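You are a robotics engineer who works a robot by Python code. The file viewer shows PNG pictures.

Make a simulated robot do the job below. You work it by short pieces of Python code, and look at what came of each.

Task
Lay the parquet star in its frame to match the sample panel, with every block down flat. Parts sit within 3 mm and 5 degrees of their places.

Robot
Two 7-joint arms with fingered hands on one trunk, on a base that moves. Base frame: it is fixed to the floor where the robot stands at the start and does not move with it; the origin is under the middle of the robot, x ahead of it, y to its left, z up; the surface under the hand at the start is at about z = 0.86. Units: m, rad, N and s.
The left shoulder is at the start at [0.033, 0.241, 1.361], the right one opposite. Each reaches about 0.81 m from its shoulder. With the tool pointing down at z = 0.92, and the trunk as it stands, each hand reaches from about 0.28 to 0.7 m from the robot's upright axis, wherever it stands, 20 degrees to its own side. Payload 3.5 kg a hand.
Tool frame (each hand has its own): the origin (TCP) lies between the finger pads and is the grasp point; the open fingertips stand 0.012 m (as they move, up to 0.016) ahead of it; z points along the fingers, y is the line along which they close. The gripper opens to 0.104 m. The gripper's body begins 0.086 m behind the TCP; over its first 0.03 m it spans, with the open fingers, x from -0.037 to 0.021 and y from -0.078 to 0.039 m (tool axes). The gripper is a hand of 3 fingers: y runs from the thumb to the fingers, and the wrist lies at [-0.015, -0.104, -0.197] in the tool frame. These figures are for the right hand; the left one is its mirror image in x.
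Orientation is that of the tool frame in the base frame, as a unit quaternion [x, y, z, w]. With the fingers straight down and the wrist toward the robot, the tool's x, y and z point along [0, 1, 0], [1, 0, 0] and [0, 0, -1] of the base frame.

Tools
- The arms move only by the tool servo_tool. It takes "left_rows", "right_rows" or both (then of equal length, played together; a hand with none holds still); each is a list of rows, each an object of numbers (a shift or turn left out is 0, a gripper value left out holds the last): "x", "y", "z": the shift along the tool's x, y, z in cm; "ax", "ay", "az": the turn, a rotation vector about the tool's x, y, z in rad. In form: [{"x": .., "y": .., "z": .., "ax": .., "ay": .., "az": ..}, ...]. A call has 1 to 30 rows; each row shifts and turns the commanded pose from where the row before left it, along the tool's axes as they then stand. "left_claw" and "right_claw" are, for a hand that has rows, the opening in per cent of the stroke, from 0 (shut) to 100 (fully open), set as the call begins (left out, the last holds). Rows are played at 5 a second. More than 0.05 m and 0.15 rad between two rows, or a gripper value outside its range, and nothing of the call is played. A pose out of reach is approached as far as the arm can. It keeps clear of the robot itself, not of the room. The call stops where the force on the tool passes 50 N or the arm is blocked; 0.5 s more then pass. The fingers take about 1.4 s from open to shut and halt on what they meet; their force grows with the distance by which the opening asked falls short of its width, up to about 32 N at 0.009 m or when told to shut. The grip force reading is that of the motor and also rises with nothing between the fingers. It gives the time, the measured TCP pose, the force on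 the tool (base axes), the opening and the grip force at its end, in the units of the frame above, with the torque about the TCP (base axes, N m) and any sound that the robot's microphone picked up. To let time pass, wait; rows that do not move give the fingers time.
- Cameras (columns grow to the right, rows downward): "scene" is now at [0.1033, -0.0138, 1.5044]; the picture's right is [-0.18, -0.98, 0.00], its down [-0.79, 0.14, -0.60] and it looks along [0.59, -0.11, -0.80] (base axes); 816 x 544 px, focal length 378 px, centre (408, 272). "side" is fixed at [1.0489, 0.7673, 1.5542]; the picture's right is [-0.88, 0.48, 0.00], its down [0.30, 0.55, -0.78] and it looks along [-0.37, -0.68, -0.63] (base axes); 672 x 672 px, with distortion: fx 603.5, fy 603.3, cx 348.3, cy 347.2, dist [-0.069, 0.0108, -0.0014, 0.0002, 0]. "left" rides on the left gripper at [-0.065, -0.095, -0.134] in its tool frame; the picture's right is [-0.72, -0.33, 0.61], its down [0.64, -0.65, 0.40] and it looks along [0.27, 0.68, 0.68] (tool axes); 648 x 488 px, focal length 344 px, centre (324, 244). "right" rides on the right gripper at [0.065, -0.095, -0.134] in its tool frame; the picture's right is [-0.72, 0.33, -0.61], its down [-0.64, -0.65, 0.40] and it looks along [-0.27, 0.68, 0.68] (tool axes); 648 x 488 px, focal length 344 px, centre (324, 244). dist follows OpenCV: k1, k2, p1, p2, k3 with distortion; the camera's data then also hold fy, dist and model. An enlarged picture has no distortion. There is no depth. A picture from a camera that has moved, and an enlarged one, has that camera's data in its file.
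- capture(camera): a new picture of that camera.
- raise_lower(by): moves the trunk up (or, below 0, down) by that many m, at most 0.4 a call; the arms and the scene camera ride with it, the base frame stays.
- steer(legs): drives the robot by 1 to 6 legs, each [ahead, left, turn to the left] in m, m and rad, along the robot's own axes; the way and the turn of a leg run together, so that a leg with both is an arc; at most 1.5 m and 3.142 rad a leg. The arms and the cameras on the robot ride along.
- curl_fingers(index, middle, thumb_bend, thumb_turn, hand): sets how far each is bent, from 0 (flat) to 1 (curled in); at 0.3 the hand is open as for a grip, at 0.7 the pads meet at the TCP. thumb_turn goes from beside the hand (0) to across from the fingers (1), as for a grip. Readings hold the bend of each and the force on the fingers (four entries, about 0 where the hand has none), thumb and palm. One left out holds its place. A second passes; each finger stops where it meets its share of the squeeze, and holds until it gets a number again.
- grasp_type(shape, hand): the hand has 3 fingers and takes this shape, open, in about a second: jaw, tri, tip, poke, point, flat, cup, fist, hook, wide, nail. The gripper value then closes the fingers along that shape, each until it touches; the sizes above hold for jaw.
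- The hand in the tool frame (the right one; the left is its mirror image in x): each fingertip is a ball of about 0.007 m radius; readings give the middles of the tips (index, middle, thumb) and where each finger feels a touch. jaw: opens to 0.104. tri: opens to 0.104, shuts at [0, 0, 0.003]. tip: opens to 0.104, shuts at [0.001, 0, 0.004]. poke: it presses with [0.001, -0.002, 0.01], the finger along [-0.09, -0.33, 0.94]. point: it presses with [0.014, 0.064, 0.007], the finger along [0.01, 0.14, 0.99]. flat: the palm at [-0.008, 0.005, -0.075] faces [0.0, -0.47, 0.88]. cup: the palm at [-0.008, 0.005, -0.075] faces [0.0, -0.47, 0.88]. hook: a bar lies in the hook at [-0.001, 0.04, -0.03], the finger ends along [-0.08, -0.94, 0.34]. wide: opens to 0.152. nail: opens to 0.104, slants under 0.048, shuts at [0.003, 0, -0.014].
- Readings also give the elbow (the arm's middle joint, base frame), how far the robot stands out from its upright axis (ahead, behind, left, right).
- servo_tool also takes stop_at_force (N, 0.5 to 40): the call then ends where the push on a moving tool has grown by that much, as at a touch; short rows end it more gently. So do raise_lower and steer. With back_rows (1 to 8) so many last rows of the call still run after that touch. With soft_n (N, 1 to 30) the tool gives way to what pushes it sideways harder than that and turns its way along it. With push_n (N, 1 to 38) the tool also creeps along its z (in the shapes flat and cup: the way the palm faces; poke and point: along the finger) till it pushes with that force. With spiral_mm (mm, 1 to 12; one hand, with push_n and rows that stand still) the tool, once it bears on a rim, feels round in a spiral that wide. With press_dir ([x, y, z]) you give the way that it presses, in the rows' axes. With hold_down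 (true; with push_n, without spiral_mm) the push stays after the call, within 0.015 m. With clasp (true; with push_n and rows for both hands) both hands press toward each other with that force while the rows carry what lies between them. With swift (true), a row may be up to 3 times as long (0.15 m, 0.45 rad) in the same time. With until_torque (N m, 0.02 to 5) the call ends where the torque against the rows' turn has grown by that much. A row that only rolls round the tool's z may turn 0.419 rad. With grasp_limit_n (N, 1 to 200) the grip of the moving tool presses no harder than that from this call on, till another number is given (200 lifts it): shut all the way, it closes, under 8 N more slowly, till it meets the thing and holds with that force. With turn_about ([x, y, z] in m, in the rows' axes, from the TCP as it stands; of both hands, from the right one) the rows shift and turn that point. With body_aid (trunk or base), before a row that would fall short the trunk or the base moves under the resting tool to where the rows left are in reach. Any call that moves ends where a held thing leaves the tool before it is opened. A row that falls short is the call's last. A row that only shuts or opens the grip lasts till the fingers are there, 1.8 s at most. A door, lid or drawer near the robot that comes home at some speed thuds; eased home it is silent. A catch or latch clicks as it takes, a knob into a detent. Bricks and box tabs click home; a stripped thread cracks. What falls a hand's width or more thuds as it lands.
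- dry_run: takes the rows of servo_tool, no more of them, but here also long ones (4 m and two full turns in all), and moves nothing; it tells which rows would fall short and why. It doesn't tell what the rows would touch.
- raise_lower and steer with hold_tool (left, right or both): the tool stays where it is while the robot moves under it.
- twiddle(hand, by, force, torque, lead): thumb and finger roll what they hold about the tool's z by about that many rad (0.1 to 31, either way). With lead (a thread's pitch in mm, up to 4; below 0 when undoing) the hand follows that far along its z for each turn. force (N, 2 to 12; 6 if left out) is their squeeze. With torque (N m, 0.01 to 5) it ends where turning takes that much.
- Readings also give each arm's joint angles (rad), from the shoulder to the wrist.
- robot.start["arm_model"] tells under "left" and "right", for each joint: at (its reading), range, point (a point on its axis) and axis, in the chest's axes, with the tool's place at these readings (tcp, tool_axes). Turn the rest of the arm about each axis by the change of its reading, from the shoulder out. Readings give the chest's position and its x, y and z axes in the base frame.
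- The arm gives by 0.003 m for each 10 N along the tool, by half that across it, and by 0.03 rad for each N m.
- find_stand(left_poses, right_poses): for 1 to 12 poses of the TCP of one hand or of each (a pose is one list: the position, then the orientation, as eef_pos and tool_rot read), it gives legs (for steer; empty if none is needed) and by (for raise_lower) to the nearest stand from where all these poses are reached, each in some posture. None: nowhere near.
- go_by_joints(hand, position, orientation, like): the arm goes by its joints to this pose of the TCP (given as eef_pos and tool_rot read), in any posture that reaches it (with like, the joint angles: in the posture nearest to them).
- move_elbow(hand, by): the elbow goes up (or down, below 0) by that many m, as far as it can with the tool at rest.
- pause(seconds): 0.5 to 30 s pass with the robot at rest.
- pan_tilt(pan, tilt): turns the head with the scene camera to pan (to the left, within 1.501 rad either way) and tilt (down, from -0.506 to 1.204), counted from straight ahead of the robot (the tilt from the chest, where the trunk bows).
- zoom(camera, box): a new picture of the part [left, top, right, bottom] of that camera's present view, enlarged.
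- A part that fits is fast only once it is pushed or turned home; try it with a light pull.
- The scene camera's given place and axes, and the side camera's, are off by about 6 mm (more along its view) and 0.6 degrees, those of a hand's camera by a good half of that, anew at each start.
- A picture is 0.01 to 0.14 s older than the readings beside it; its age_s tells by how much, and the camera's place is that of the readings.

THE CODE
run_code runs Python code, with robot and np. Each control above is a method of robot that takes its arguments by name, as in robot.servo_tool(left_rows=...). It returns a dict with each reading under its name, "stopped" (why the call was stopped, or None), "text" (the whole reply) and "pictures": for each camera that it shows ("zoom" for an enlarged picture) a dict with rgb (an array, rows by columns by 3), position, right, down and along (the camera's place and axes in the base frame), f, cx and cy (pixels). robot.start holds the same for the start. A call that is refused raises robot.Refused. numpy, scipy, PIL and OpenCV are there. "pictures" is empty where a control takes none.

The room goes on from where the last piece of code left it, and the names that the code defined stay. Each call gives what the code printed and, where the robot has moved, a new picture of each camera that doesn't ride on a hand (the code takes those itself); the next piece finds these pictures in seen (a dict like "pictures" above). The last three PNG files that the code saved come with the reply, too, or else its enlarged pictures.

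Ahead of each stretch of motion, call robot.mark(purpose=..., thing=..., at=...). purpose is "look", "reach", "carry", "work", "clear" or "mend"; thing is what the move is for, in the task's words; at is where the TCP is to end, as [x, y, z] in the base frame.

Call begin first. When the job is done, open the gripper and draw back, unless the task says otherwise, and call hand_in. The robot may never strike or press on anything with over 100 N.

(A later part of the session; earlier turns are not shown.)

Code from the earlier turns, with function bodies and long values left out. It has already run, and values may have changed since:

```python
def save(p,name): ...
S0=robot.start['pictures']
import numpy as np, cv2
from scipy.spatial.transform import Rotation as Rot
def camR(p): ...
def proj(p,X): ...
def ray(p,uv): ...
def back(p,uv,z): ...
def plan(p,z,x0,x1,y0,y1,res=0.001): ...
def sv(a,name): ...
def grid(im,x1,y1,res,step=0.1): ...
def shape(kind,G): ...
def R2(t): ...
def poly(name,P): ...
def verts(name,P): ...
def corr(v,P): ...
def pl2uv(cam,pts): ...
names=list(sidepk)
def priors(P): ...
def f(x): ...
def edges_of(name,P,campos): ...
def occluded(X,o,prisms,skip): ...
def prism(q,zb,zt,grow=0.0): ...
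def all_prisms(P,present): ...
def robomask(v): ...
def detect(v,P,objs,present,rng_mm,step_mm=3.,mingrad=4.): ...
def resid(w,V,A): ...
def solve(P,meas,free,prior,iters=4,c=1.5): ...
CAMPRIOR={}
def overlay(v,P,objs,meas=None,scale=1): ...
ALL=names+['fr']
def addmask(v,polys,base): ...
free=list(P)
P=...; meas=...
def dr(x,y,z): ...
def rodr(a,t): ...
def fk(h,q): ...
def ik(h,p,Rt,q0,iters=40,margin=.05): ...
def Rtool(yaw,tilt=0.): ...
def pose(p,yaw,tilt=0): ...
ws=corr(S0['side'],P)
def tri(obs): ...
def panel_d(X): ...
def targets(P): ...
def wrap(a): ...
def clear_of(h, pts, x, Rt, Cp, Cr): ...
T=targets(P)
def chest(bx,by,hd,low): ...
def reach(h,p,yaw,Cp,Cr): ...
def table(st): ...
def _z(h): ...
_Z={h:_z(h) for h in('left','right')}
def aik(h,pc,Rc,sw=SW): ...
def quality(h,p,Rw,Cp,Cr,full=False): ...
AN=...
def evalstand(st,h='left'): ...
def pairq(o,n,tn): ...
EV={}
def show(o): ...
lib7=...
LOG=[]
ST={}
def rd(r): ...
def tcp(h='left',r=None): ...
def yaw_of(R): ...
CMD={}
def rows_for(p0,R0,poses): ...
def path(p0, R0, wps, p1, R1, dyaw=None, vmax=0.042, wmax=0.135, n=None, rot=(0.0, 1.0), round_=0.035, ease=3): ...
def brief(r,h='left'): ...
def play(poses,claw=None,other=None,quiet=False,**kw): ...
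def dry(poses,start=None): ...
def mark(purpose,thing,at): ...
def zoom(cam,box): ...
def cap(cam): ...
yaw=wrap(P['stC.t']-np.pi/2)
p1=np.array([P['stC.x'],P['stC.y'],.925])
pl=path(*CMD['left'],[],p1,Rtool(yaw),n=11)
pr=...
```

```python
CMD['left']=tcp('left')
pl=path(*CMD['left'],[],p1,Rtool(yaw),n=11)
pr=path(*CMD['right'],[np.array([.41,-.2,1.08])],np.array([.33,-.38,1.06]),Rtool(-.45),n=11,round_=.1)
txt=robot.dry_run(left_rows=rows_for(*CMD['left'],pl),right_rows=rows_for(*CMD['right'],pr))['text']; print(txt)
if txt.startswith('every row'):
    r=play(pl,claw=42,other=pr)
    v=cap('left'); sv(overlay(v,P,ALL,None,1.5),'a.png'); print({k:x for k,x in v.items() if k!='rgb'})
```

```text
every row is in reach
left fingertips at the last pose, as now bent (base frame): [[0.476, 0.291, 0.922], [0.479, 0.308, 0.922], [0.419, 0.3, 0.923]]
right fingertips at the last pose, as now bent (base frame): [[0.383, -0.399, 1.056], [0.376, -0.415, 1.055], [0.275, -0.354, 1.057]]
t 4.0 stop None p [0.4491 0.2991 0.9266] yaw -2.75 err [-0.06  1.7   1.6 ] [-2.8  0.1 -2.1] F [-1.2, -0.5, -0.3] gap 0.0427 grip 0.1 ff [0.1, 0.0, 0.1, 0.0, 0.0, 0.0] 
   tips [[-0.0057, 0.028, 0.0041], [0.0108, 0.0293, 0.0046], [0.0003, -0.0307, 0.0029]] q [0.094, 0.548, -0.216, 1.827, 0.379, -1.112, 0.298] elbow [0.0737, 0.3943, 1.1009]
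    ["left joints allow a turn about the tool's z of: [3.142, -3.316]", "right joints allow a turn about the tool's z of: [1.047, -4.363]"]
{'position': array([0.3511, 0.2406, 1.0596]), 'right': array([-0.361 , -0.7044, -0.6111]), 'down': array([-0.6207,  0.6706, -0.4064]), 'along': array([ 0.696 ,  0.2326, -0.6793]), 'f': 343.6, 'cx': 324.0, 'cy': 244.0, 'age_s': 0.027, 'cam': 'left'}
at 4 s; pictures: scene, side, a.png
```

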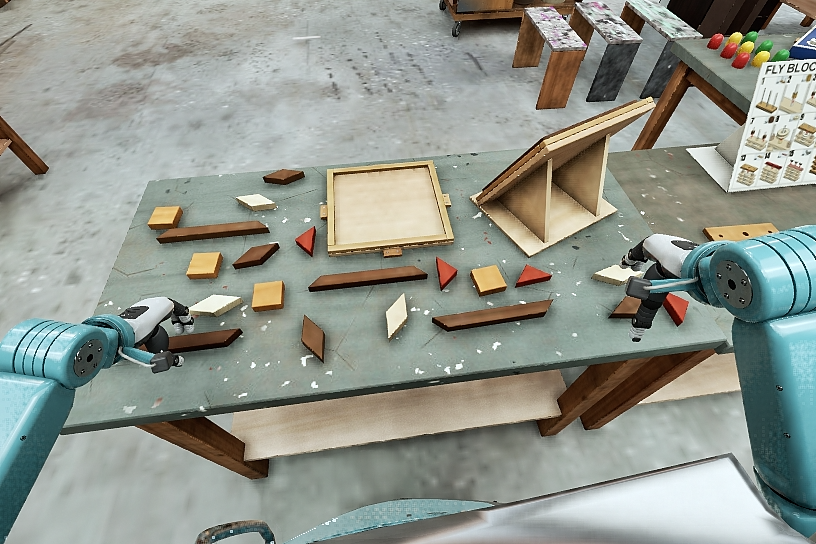

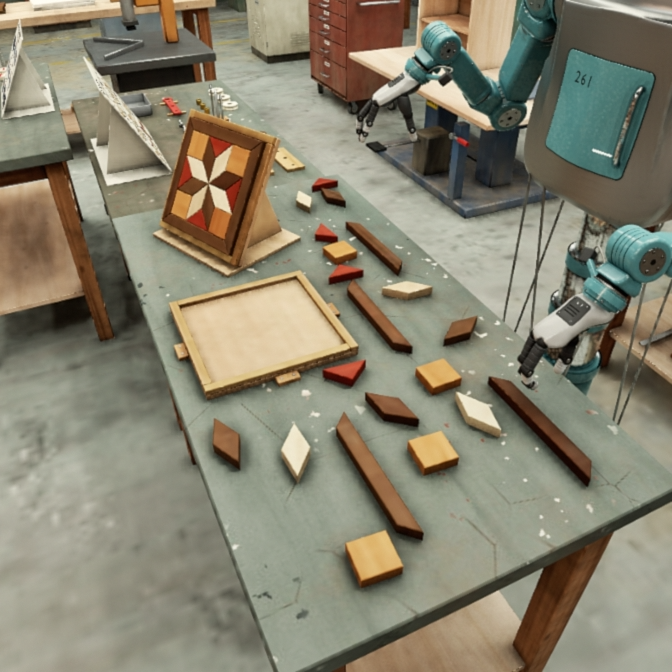

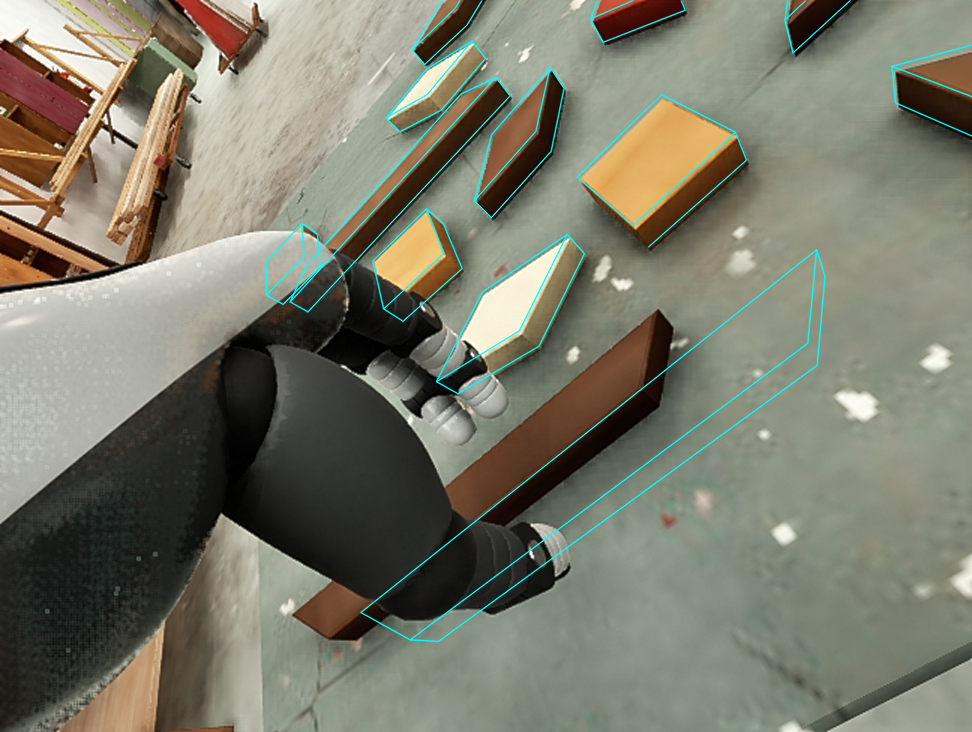

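```python
lib8 = r'''
def handmask(v,r=None):
    r=r or ST['r']; p,R=tcp('left',r); H,W=v['rgb'].shape[:2]; m=np.zeros((H,W),np.uint8); k=v['f']/343.6
    Z=lambda u:((np.array(u,float)-[324,244])*k+[v['cx'],v['cy']])
    I=lambda u:tuple(int(round(x)) for x in u)
    body=[(0,186),(90,168),(180,147),(218,152),(240,180),(240,215),(225,238),(275,266),(304,335),(332,342),(332,414),(270,421),(245,399),(156,352),(116,424),(10,488),(0,488)]
    cv2.fillPoly(m,[np.round(Z(body)).astype(np.int32)],1)
    w=corr(v,P); tp=proj(w,p+np.array(r['left_fingertips'])@R.T)
    for base,t,rad in(((228,190),tp[0],20),((228,232),tp[1],20)):
        mid=Z(base)*.4+t*.6+np.array([4,-4])*k
        cv2.line(m,I(Z(base)),I(mid),1,int(2*(rad+4)*k)); cv2.line(m,I(mid),I(t),1,int(2*rad*k))
    mid=tp[2]+np.array([-14,3])*k
    cv2.line(m,I(Z((290,378))),I(mid),1,int(2*35*k)); cv2.line(m,I(mid),I(tp[2]),1,int(2*24*k))
    v['mask']=m>0; return v
def armmask(v,r=None):
    # rough outline of both arms for the cameras that stand apart
    r=r or ST['r']; H,W=v['rgb'].shape[:2]; m=np.zeros((H,W),np.uint8); w=corr(v,P)
    Cp=np.array(r['chest position']); Cr=np.array(r['chest axes']).T
    for h in('left','right'):
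        p,R=tcp(h,r); sg=-1 if h=='left' else 1; tips=np.array(r[h+'_fingertips']); T_=lambda x:p+R@np.array(x)
        wr=T_([-.015*sg,-.104,-.197]); S=Cp+Cr@_Z[h]['S']; E=np.array(r[h+'_elbow']); cam=T_([.065*sg,-.095,-.134])
        caps=[(S,E,.06),(E,wr,.06),(wr,T_([-.012*sg,-.06,-.14]),.052),(T_([-.012*sg,-.06,-.14]),T_([-.003*sg,.012,-.075]),.031),(cam,cam,.028),(cam,wr,.015)]
        for i in(0,1):
            k=T_([tips[i,0],tips[i,1]+.008,-.035]); caps+=[(T_([tips[i,0],.02,-.075]),k,.012),(k,T_(tips[i]),.0105)]
        k=T_([0,tips[2,1]-.008,-.03]); caps+=[(T_([0,-.035,-.1]),k,.016),(k,T_(tips[2]),.0105)]
        for a,b,rad in caps:
            for s in np.linspace(0,1,12):
                X=a+(b-a)*s; d=(X-w['position'])@w['along']
                if d>rad*1.2:
                    u=proj(w,X)
                    if np.abs(u).max()<1e4: cv2.circle(m,(int(u[0]),int(u[1])),int(w['f']*rad/d*1.05),1,-1)
    v['mask']=m>0; return v
def mk(v): return handmask(v) if v['cam']=='left' else armmask(v)
def showmask(v,im):
    m=cv2.resize(v['mask'].astype(np.uint8),im.shape[1::-1],interpolation=cv2.INTER_NEAREST)
    cv2.drawContours(im,cv2.findContours(m,cv2.RETR_LIST,cv2.CHAIN_APPROX_NONE)[0],-1,(255,0,0),1); return im
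'''
open('lib8.py','w').write(lib8); exec(lib8)
measV0=[m for m in meas if m[1]!='stC']
V1=[zoom('scene',b) for b in ([300,140,480,260],[400,220,580,340],[130,270,310,390],[140,160,344,296],[270,250,450,370])]
V1+=[zoom('side',b) for b in ([450,350,610,510],)]
V1+=[zoom('left',b) for b in ([250,0,520,203],[280,170,550,373],[150,310,386,488],[400,0,648,187])]
for v in V1: mk(v)
ws=corr(S0['side'],P)
q=back(ws,np.array([[489,377],[590,472.]]),.883); print(q)
P['stC.x'],P['stC.y']=q.mean(0)[:2]-np.array([.0127,0]); d=q[1]-q[0]; P['stC.t']=np.arctan2(d[1],d[0])
for rng in (6,4,2):
    m=[x for v in V1 for x in detect(v,P,['stC'],ALL,rng)]
    P,sd,st=solve(P,m,['stC.x','stC.y','stC.t'],{})
Pold=dict(P)
for rng in (2,1.2,1):
    meas1=[x for v in V1 for x in detect(v,P,ALL,ALL,rng)]
    P,sd,st=solve(P,measV0+meas1,free,CAMPRIOR); print(st)
print({k:(round(float(P[k]),4),round(float(sd[k]),4)) for k in free[:32]})
for n in ALL: print(n,round(P[n+'.x'],4),round(P[n+'.y'],4),round(np.degrees(P[n+'.t']),1),np.round([1000*(P[n+a]-Pold[n+a]) for a in('.x','.y')],1),end=' | ')
sv(showmask(V1[7],overlay(V1[7],P,ALL,meas1,1.5)),'a.png');sv(showmask(V1[5],overlay(V1[5],P,ALL,meas1,1.3)),'b.png');sv(overlay(V1[0],P,ALL,meas1,1.3),'c.png')
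```

```text
[[0.48686251 0.22808159 0.883     ]
 [0.48721488 0.45649858 0.883     ]]
(18003, 0.10921026907132596)
(18138, 0.10864219288255181)
(18145, 0.10948936143166745)
{'a_sq': (0.056, 0.0), 'a_di': (0.0558, 0.0), 'a_tr': (0.0555, 0.0001), 'L': (0.244, 0.0002), 'w': (0.0257, 0.0), 'h': (0.018, 0.0), 'z0': (0.86, 0.0018), 'hr': (0.02, 0.0), 'hf': (0.008, 0.0001), 'fo': (0.2772, 0.0002), 'fi': (0.2459, 0.0001), 'fr.x': (0.7743, 0.0014), 'fr.y': (-0.0915, 0.0014), 'fr.t': (-0.0555, 0.0019), 'scene.r0': (0.0056, 0.0002), 'scene.p0': (0.0065, 0.0013), 'scene.r1': (-0.0029, 0.0012), 'scene.p1': (-0.0009, 0.0013), 'scene.r2': (-0.0094, 0.0015), 'scene.p2': (-0.0021, 0.0018), 'side.r0': (0.0039, 0.0002), 'side.p0': (-0.003, 0.002), 'side.r1': (-0.0012, 0.0015), 'side.p1': (0.0065, 0.0017), 'side.r2': (0.0001, 0.0012), 'side.p2': (-0.0071, 0.0015), 'left.r0': (0.0021, 0.0012), 'left.p0': (-0.0025, 0.0014), 'left.r1': (-0.0043, 0.0008), 'left.p1': (0.0024, 0.0012), 'left.r2': (-0.0082, 0.0013), 'left.p2': (0.0038, 0.0017)}
sqA 0.8287 0.4241 -98.2 [7.6 3.8] | dkA 0.9255 0.1512 -88.8 [7.9 1.1] | ltA 0.8409 0.217 -112.3 [7.3 1.9] | stA 0.7619 0.3052 -93.2 [6.8 2.8] | sqB 0.6634 0.3148 -97.6 [5.9 3.1] | dkB 0.6698 0.2082 -65.0 [5.8 2.1] | trA 0.6906 0.0983 -8.6 [5.7 1. ] | ltB 0.5556 0.2826 -84.6 [4.9 3. ] | sqC 0.5589 0.1795 -92.6 [4.7 2. ] | stB 0.5653 -0.0225 -93.1 [4.4 0.1] | stC 0.4825 0.3503 87.3 [4.5 4.3] | dkC 0.4483 0.0951 -164.1 [3.5 1.4] | ltC 0.4635 -0.0649 -26.3 [ 3.4 -0.1] | trB 0.5469 -0.181 174.1 [ 4.  -1.4] | sqD 0.5123 -0.2641 -176.1 [ 3.4 -2.3] | trC 0.5049 -0.3542 -86.9 [ 3.2 -3. ] | stD 0.4291 -0.2516 88.9 [ 2.7 -1.8] | ltD 0.4741 -0.5318 -99.3 [ 2.6 -4.5] | dkD 0.3975 -0.519 -78.8 [ 1.9 -4.3] | trD 0.3841 -0.6038 178.9 [ 1.7 -5. ] | fr 0.7743 -0.0915 -3.2 [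 6.2 -0.8] |
at 4 s; pictures: a.png, b.png, c.png
```

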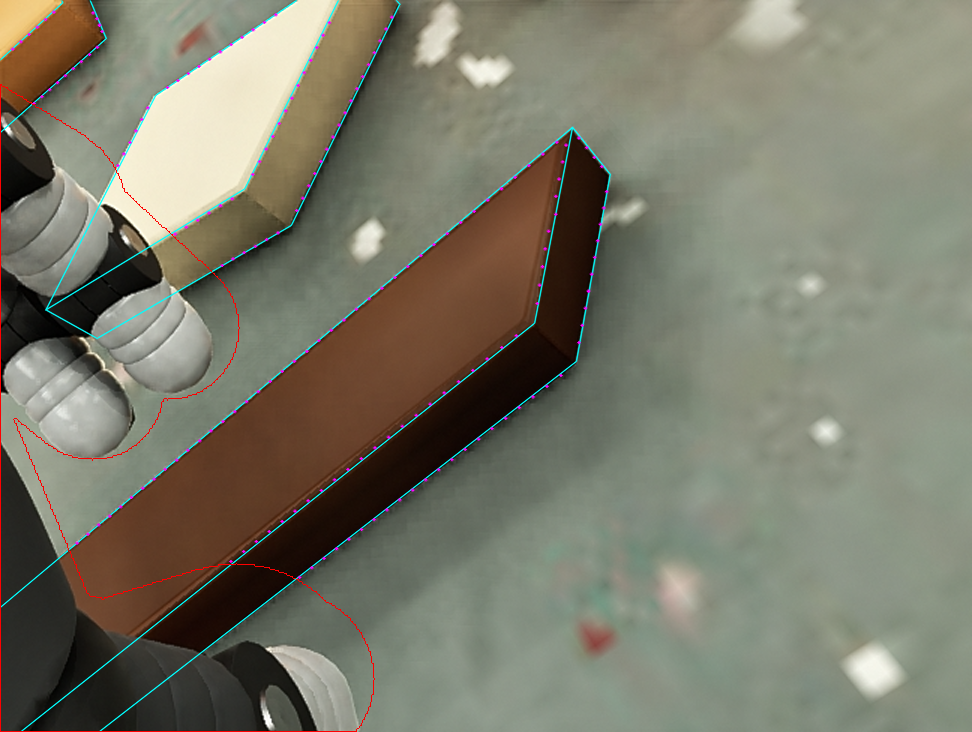

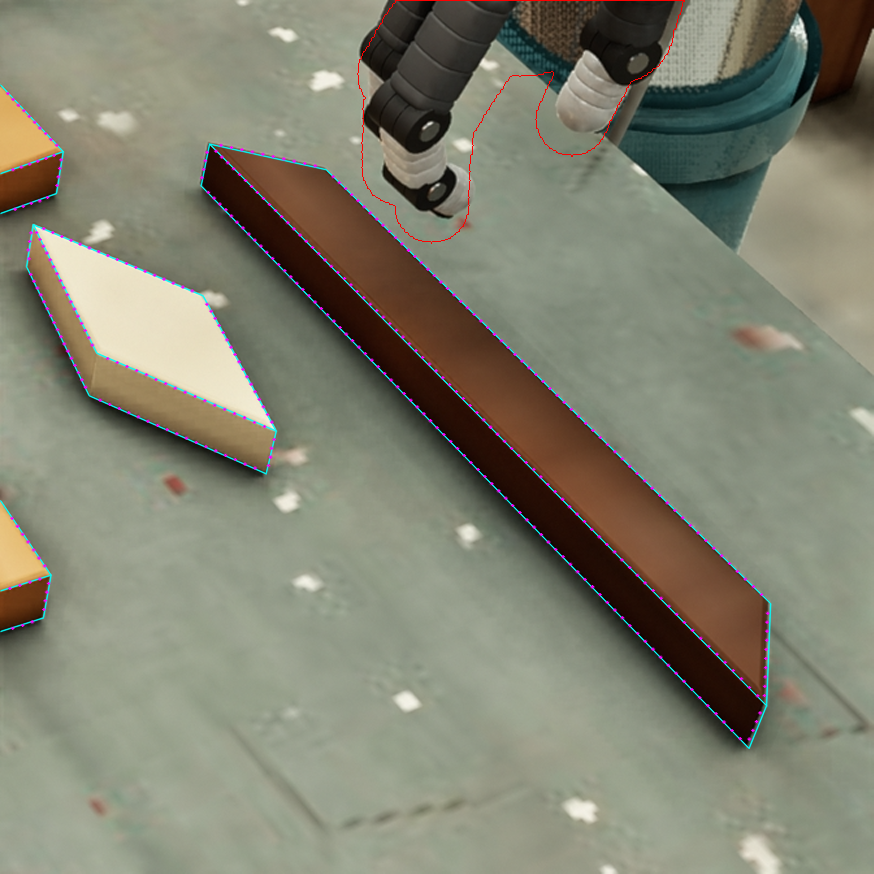

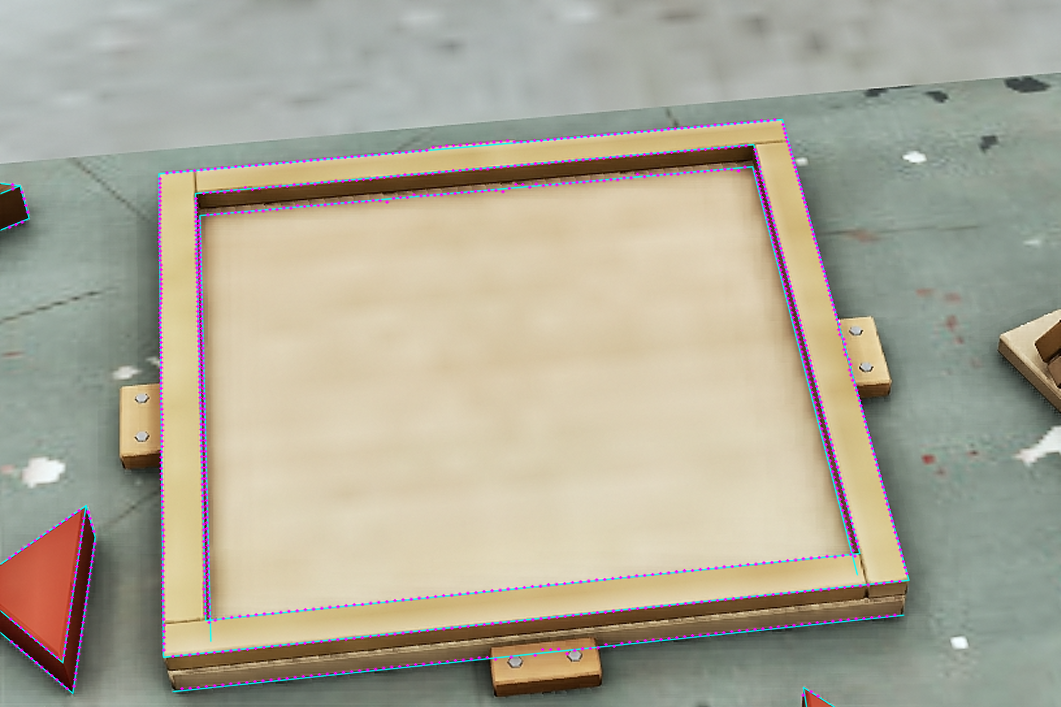

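```python
c0,R0_=CMD['left']; CMD['left']=(c0+np.array([.0002,.0015,.0015]),Rot.from_rotvec([0,0,-.0033]).as_matrix()@R0_)
yaw=wrap(P['stC.t']-np.pi/2); Rg=Rtool(yaw)
g=np.array([P['stC.x'],P['stC.y'],0])-Rg@np.array([.0013,-.001,0])
mark('reach','border strip',g+[0,0,.878])
pl=path(*CMD['left'],[g+[0,0,.915]],g+[0,0,.895],Rg,vmax=.025,round_=.015)
txt=dry(pl); print(txt)
if txt.startswith('every row'):
    r=play(pl)
    vh=mk(zoom('left',[250,170,520,373])); sv(overlay(vh,P,ALL,None,1.3),'a.png')
    m=detect(vh,P,['stC'],ALL,1.5); Q,_,st=solve(P,m,['stC.x','stC.y'],{}); print(st,[round(1000*(Q[k]-P[k]),2) for k in('stC.x','stC.y')])
    if abs(Q['stC.x']-P['stC.x'])<.002 and st[0]>40:
        zs=[.890,.885,.881,.878,.876,.875,.874,.873,.872,.871,.870,.869,.868,.867]
        r=play([(g+[0,0,z],Rg) for z in zs],stop_at_force=2.0); print(r['text'])
```

```text
every row is in reach
left fingertips at the last pose, as now bent (base frame): [[0.511, 0.341, 0.89], [0.512, 0.358, 0.89], [0.453, 0.35, 0.891]]
t 5.7 stop None p [0.4816 0.3509 0.8947] yaw -2.75 err [-1.85  1.93 -0.3 ] [-2.8  0.1 -0.4] F [-0.8, 0.8, 0.3] gap 0.0427 grip 0.1 ff [0.0, 0.0, 0.0, 0.0, 0.0, 0.0] 
   tips [[-0.0057, 0.028, 0.0041], [0.0108, 0.0293, 0.0046], [0.0003, -0.0307, 0.0029]] q [0.19, 0.579, -0.215, 1.539, 0.517, -0.939, 0.14] elbow [0.1009, 0.4004, 1.1138]
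    ["left joints allow a turn about the tool's z of: [1.571, -2.443]"]
Traceback (most recent call last):
  File "code20", line 11, in <module>
    m=detect(vh,P,['stC'],ALL,1.5); Q,_,st=solve(P,m,['stC.x','stC.y'],{}); print(st,[round(1000*(Q[k]-P[k]),2) for k in('stC.x','stC.y')])
                                           ~~~~~^^^^^^^^^^^^^^^^^^^^^^^^^^
ValueError: need at least one array to concatenate
at 6 s; pictures: scene, side, a.png
```

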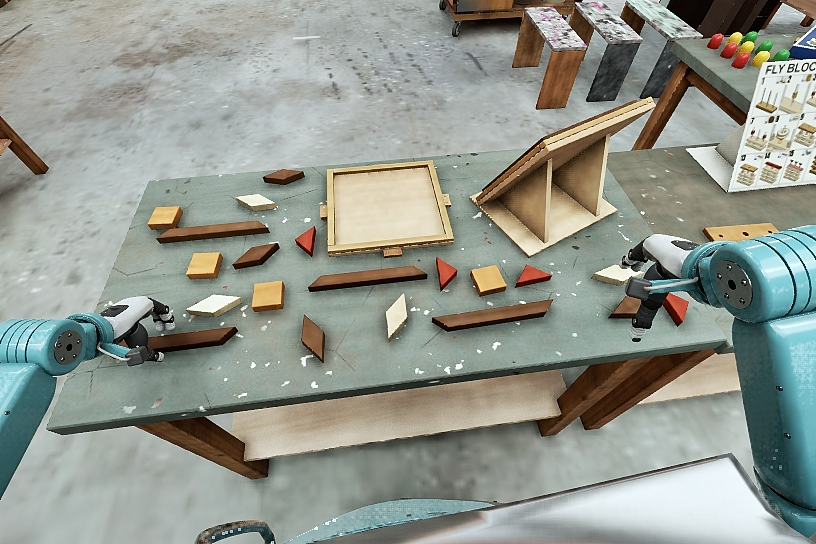

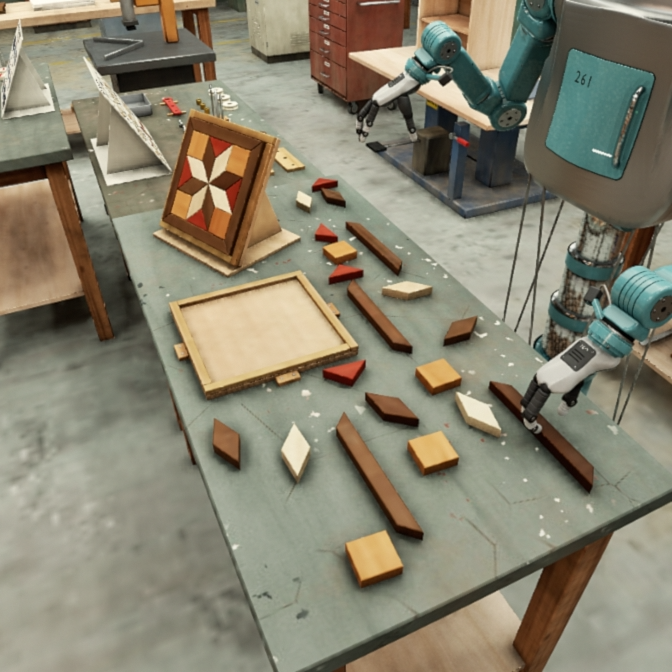

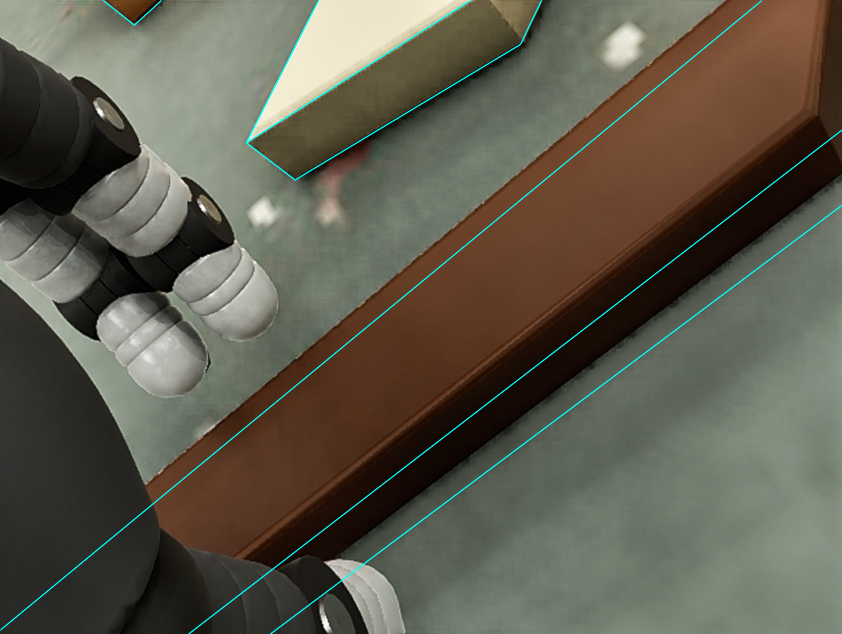

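```python
def fitone(n,views,P,rngs=(6,3,1.5,1),keys=('.x','.y','.t'),present=None):
    Q=dict(P)
    for rng in rngs:
        m=[x for v in views for x in detect(v,Q,[n],present or ALL,rng)]
        if not m: continue
        Q,sd,st=solve(Q,m,[n+k for k in keys],{},iters=3,c=max(1.5,rng*2))
    return Q,sd,st,m
va=[mk(zoom('side',[450,350,610,510])),mk(zoom('left',[280,120,580,346]))]
Q=dict(P); Q['stC.x']+=.006; Q['stC.y']+=.008
Q,sd,st,m=fitone('stC',va,Q); print(st,Q['stC.x'],Q['stC.y'],np.degrees(Q['stC.t']))
r=rd(robot.pause(seconds=1.0)); brief(r)
vb=[mk(zoom('side',[450,350,610,510])),mk(zoom('left',[280,120,580,346]))]
Q,sd,st,m=fitone('stC',vb,Q); print(st,Q['stC.x'],Q['stC.y'],np.degrees(Q['stC.t']))
print(va[1]['position'],vb[1]['position'])
sv(overlay(vb[0],Q,ALL,m,1.),'a.png');sv(overlay(vb[1],Q,ALL,m,1.3),'b.png')
```

```text
(346, 0.18518564951865416) 0.48772650905146625 0.3586198164330622 87.12991567229132
t 6.7 stop None p [0.4815 0.3507 0.8947] yaw -2.75 err [-1.95  1.73 -0.3 ] [-2.8  0.1 -0.4] F [-0.4, 0.7, -0.2] gap 0.0427 grip 0.1 ff [0.0, 0.0, 0.1, 0.1, 0.0, 0.0] 
   tips [[-0.0057, 0.028, 0.0041], [0.0108, 0.0293, 0.0046], [0.0003, -0.0307, 0.0029]] q [0.19, 0.579, -0.213, 1.541, 0.515, -0.939, 0.14] elbow [0.1009, 0.4004, 1.1138]
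(346, 0.1670672747052565) 0.48774820286316956 0.3586138442025599 87.14074930097877
[0.3827 0.2926 1.0281] [0.3825 0.2923 1.0281]
at 7 s; pictures: scene, side, a.png, b.png
```

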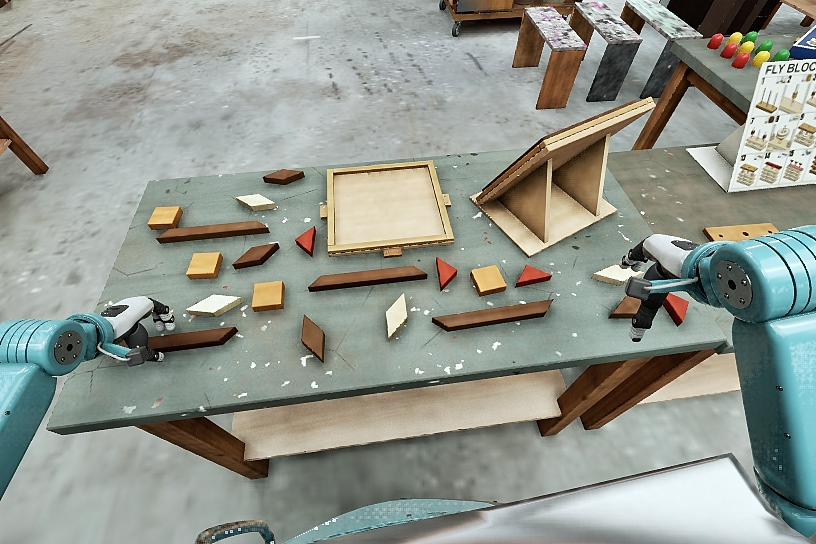

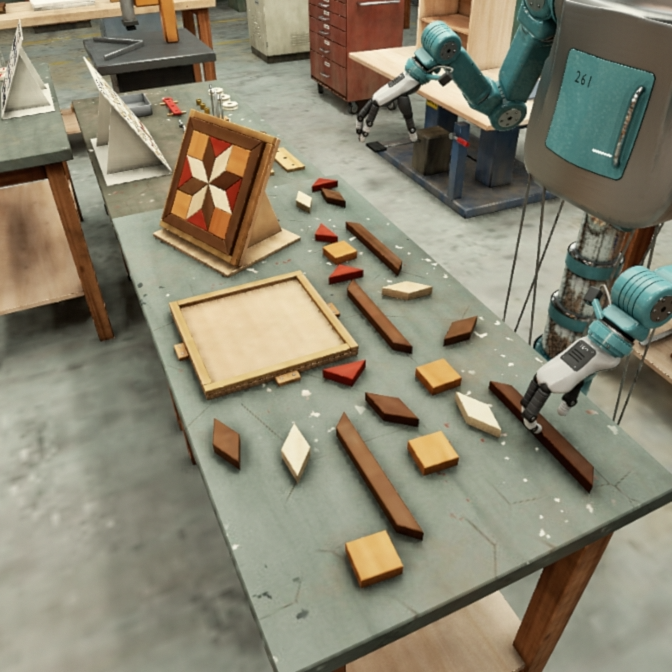

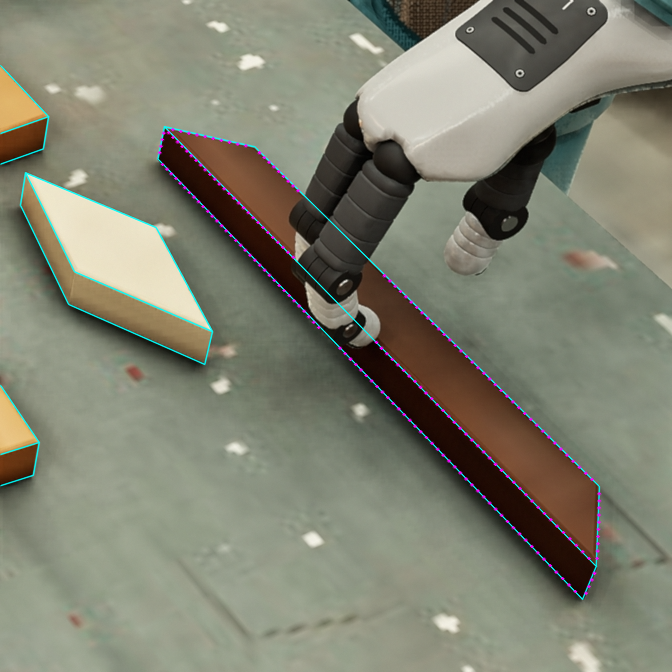

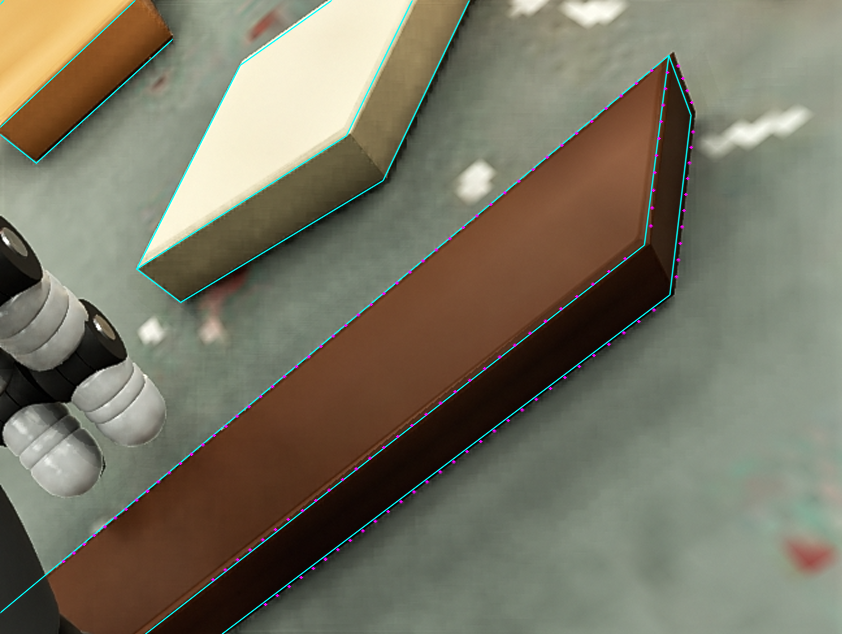

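```python
for k in('.x','.y','.t'): P['stC'+k]=Q['stC'+k]
CMD['left']=(tcp()[0],CMD['left'][1])
g=np.array([P['stC.x'],P['stC.y'],0])-Rg@np.array([.0013,-.001,0])
mark('reach','border strip',g+[0,0,.877])
c=CMD['left'][0]
ps=[(np.r_[c[:2]+(g[:2]-c[:2])*s,z],Rg) for s,z in((.35,.894),(.75,.8925),(1,.8895))]
zs=[.885,.881,.878,.876,.875,.874,.873,.872,.871,.870,.869,.868,.867]
r=play(ps+[(g+[0,0,z],Rg) for z in zs],stop_at_force=2.0); print(r['text'])
vt=mk(zoom('left',[250,170,520,373])); sv(overlay(vt,P,ALL,None,1.3),'a.png')
u=proj(ws,g+[0,0,.87]); vs=zoom('side',[u[0]-56,u[1]-56,u[0]+56,u[1]+56]); sv(vs,'b.png')
```

```text
t 9.9 stop stopped in row 14 (left hand): the force on the tool changed by as much as was asked; the commanded pose now lies on the row's line, as far along as the tool got p [0.4905 0.3543 0.8721] yaw -2.75 err [ 1.81 -2.97  5.1 ] [-2.8  0.1 -0.4] F [0.5, 0.1, 0.9] gap 0.0427 grip 0.0 ff [0.7, 0.0, 0.0, 0.0, 0.1, 0.0] 
   tips [[-0.0057, 0.028, 0.0041], [0.0108, 0.0293, 0.0046], [0.0003, -0.0307, 0.0029]] q [0.229, 0.552, -0.237, 1.417, 0.527, -0.862, 0.091] elbow [0.1107, 0.3918, 1.1093]
    ["left joints allow a turn about the tool's z of: [1.222, -2.094]", "stopped in row 14 (left hand): the force on the tool changed by as much as was asked; the commanded pose now lies on the row's line, as far along as the tool got", 'left_touch: [[-0.0097, 0.0303, 0.0125], -, -]']
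time: 9.9
left_eef_pos: [0.4905, 0.3543, 0.8721]
left_tool_rot: [0.724, 0.69, -0.001, 0.001]
left_contact_force: [0.5, 0.1, 0.9]
left_torque: [0.01, -0.05, -0.04]
left_finger_gap: 0.0427
left_grasp_force: 0.0
left_shape: jaw
left_bend: [0.53, 0.53, 0.55, 1.0]
left_finger forces: [0.7, 0.0, 0.0, 0.0, 0.1, 0.0]
left_fingertips: [[-0.0057, 0.028, 0.0041], [0.0108, 0.0293, 0.0046], [0.0003, -0.0307, 0.0029]]
left_touch: [[-0.0097, 0.0303, 0.0125], -, -]
left_joint angles: [0.229, 0.552, -0.237, 1.417, 0.527, -0.862, 0.091]
left_elbow: [0.1107, 0.3918, 1.1093]
right_eef_pos: [0.3282, -0.3798, 1.06]
right_tool_rot: [0.847, 0.531, 0.001, 0.003]
right_contact_force: [-0.3, -0.7, -0.3]
right_torque: [0.01, 0.01, 0.02]
right_finger_gap: 0.1035
right_grasp_force: 0.1
right_shape: jaw
right_bend: [0.3, 0.3, 0.3, 0.97]
right_finger forces: [0.0, 0.0, 0.0, 0.1, 0.0, 0.0]
right_fingertips: [[0.006, 0.0583, 0.0031], [-0.011, 0.0591, 0.0037], [-0.0004, -0.0585, 0.0023]]
right_joint angles: [-0.173, 0.41, 0.333, 2.478, 0.255, -1.735, 0.459]
right_elbow: [0.0022, -0.3694, 1.0879]
left joints allow a turn about the tool's z of: [1.222, -2.094]
trunk travel left (down, up): [-0.456, 0.298]
robot x, y, heading: [-0.0006, -0.0005, -0.001]
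stands out: [0.555, 0.24, 0.461, 0.436]
chest position: [0.0133, -0.0011, 1.3614]
chest axes: [[0.9993, 0.0, -0.0366], [0.0, 1.0, 0.0001], [0.0366, -0.0001, 0.9993]]
head pan, tilt: [-0.18, 0.929]
stopped in row 14 (left hand): the force on the tool changed by as much as was asked; the commanded pose now lies on the row's line, as far along as the tool got
at 10 s; pictures: scene, side, a.png, b.png
```

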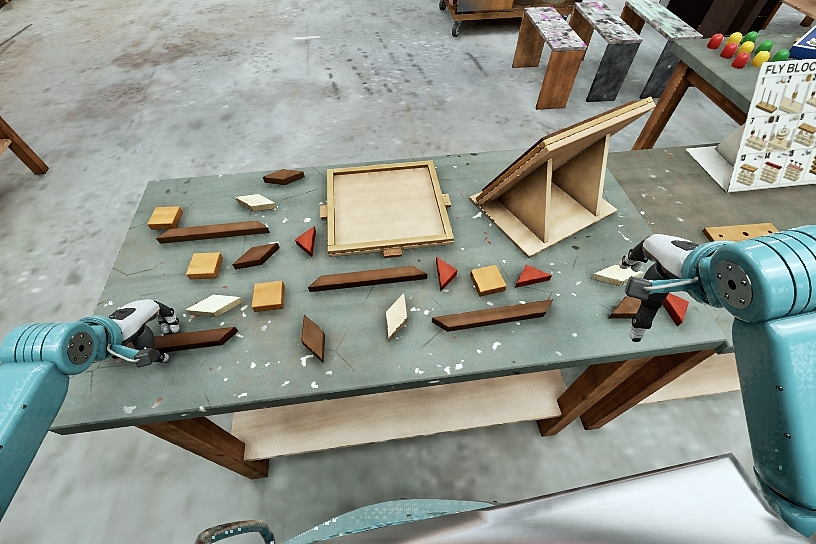

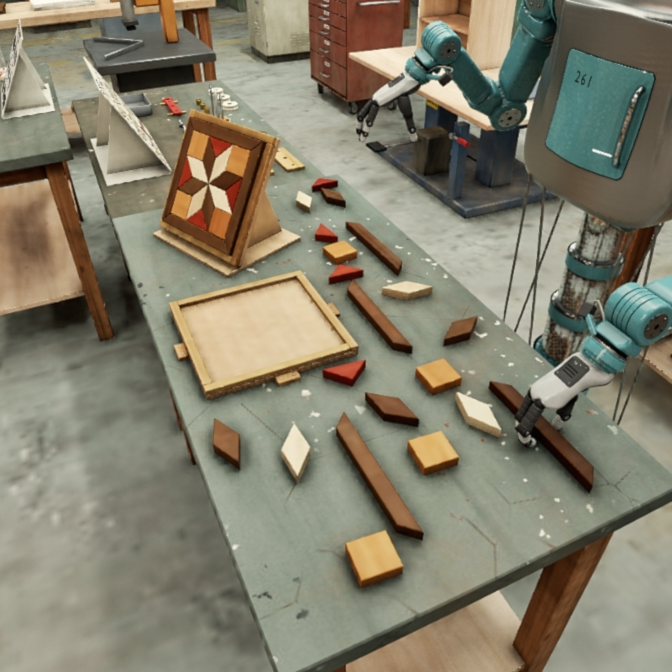

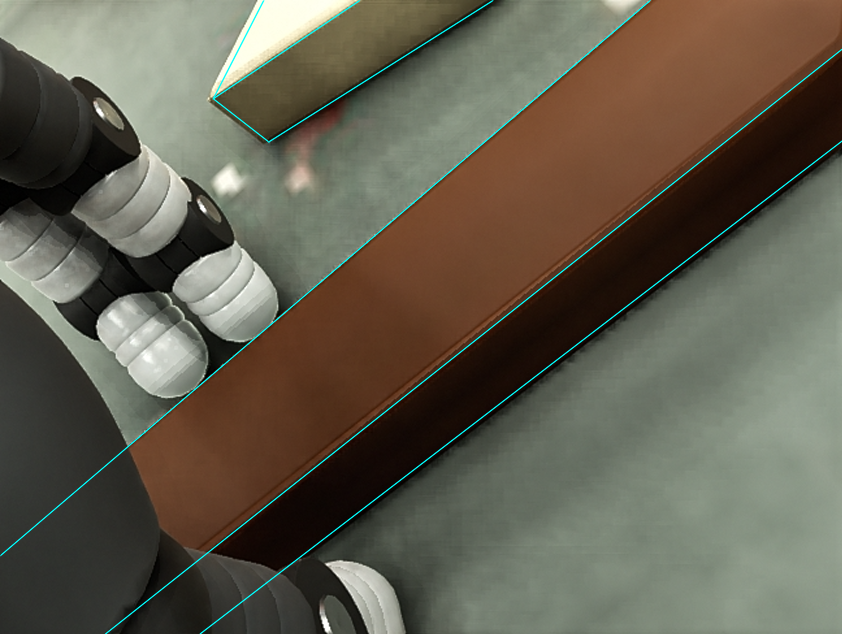

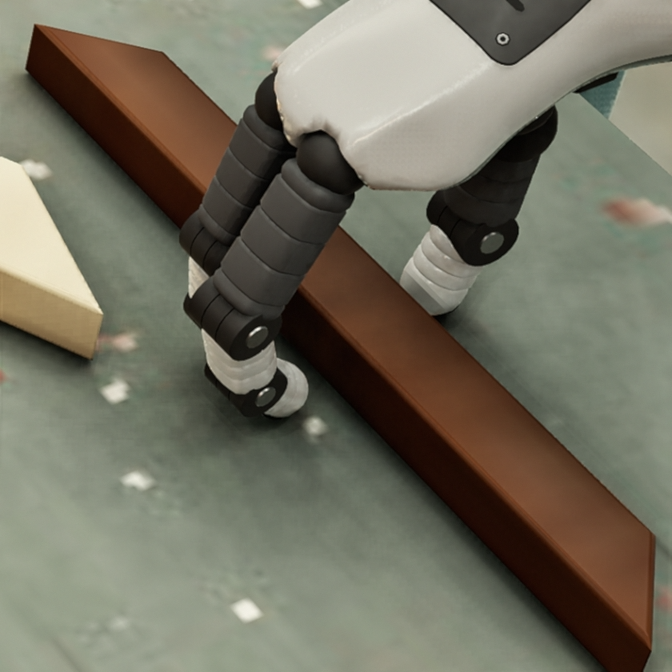

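```python
REC=[]
def snap(tag,boxes=([250,0,520,203],[280,170,550,373],[150,310,386,488],[400,0,648,187])):
    vs=[mk(zoom('left',b)) for b in boxes]; g='g%d'%len(REC)
    for v in vs: v['grp']=g
    for i in range(3): P[g+'.r%d'%i]=0.;P[g+'.p%d'%i]=0.
    REC.append(dict(tag=tag,views=vs,grp=g,r=ST['r'],cmd=CMD['left'])); return REC[-1]
rec=snap('touch',([250,0,520,203],[350,100,648,324],[150,310,386,488]))
CMD['left']=(tcp()[0],CMD['left'][1]); c=CMD['left'][0]
tg=np.r_[g[:2],.8776]
mark('reach','border strip',tg)
r=play([(np.r_[c[:2]+(g[:2]-c[:2])*.3,.8745],Rg),(tg,Rg)])
r=play([(tg,Rg)],claw=0,grasp_limit_n=8); print(r['text'])
vt=mk(zoom('left',[250,170,520,373])); sv(overlay(vt,P,ALL,None,1.3),'a.png')
vs=zoom('side',[u[0]-56,u[1]-56,u[0]+56,u[1]+56]); sv(vs,'b.png')
```

```text
t 10.7 stop None p [0.4888 0.3589 0.8765] yaw -2.75 err [ 0.11  1.63 -1.1 ] [-2.8  0.1 -0.4] F [-0.1, -0.6, -0.1] gap 0.0442 grip 0.0 ff [0.1, 0.0, 0.0, 0.1, 0.1, 0.0] 
   tips [[-0.0057, 0.028, 0.0041], [0.0108, 0.0293, 0.0046], [0.0003, -0.0307, 0.0029]] q [0.222, 0.565, -0.229, 1.436, 0.538, -0.874, 0.091] elbow [0.1089, 0.3991, 1.1166]
    ["left joints allow a turn about the tool's z of: [1.396, -2.269]"]
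t 12.2 stop None p [0.4889 0.3586 0.8763] yaw -2.75 err [ 0.21  1.33 -1.3 ] [-2.8  0.1 -0.4] F [0.6, 0.1, 0.2] gap 0.022 grip 7.8 ff [5.0, 1.5, 0.0, 0.1, 6.7, 0.0] 
   tips [[-0.0062, 0.0156, 0.004], [0.011, 0.0174, 0.0034], [-0.0003, -0.0192, 0.0037]] q [0.222, 0.565, -0.23, 1.436, 0.538, -0.873, 0.091] elbow [0.1088, 0.3983, 1.1129]
    ["left joints allow a turn about the tool's z of: [1.396, -2.269]", 'left_touch: [[-0.0061, 0.0106, 0.0043], [0.0112, 0.0107, 0.0029], [0.0002, -0.0158, 0.0023]]']
time: 12.2
left_eef_pos: [0.4889, 0.3586, 0.8763]
left_tool_rot: [0.724, 0.69, -0.001, 0.001]
left_contact_force: [0.6, 0.1, 0.2]
left_mean force: [0.14, -0.03, 0.0]
left_torque: [0.02, -0.03, -0.01]
left_finger_gap: 0.022
left_grasp_force: 7.8
left_shape: jaw
left_bend: [0.63, 0.63, 0.6, 1.0]
left_finger forces: [5.0, 1.5, 0.0, 0.1, 6.7, 0.0]
left_fingertips: [[-0.0062, 0.0156, 0.004], [0.011, 0.0174, 0.0034], [-0.0003, -0.0192, 0.0037]]
left_touch: [[-0.0061, 0.0106, 0.0043], [0.0112, 0.0107, 0.0029], [0.0002, -0.0158, 0.0023]]
left_joint angles: [0.222, 0.565, -0.23, 1.436, 0.538, -0.873, 0.091]
left_elbow: [0.1088, 0.3983, 1.1129]
right_eef_pos: [0.3283, -0.3797, 1.0601]
right_tool_rot: [0.847, 0.531, 0.001, 0.003]
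right_contact_force: [0.0, -0.9, 0.3]
right_mean force: [0.16, -0.2, -0.18]
right_torque: [-0.01, -0.04, -0.01]
right_finger_gap: 0.1035
right_grasp_force: 0.0
right_shape: jaw
right_bend: [0.3, 0.3, 0.3, 0.97]
right_finger forces: [0.0, 0.0, 0.1, 0.1, 0.0, 0.0]
right_fingertips: [[0.006, 0.0583, 0.0031], [-0.011, 0.0591, 0.0037], [-0.0004, -0.0585, 0.0023]]
right_joint angles: [-0.173, 0.41, 0.333, 2.478, 0.255, -1.735, 0.459]
right_elbow: [0.0022, -0.3694, 1.0879]
left joints allow a turn about the tool's z of: [1.396, -2.269]
trunk travel left (down, up): [-0.456, 0.298]
robot x, y, heading: [-0.0006, -0.0005, -0.001]
stands out: [0.545, 0.24, 0.465, 0.436]
chest position: [0.0134, -0.001, 1.3614]
chest axes: [[0.9993, 0.0, -0.0367], [0.0, 1.0, 0.0], [0.0367, 0.0, 0.9993]]
head pan, tilt: [-0.18, 0.929]
at 12 s; pictures: scene, side, a.png, b.png
```

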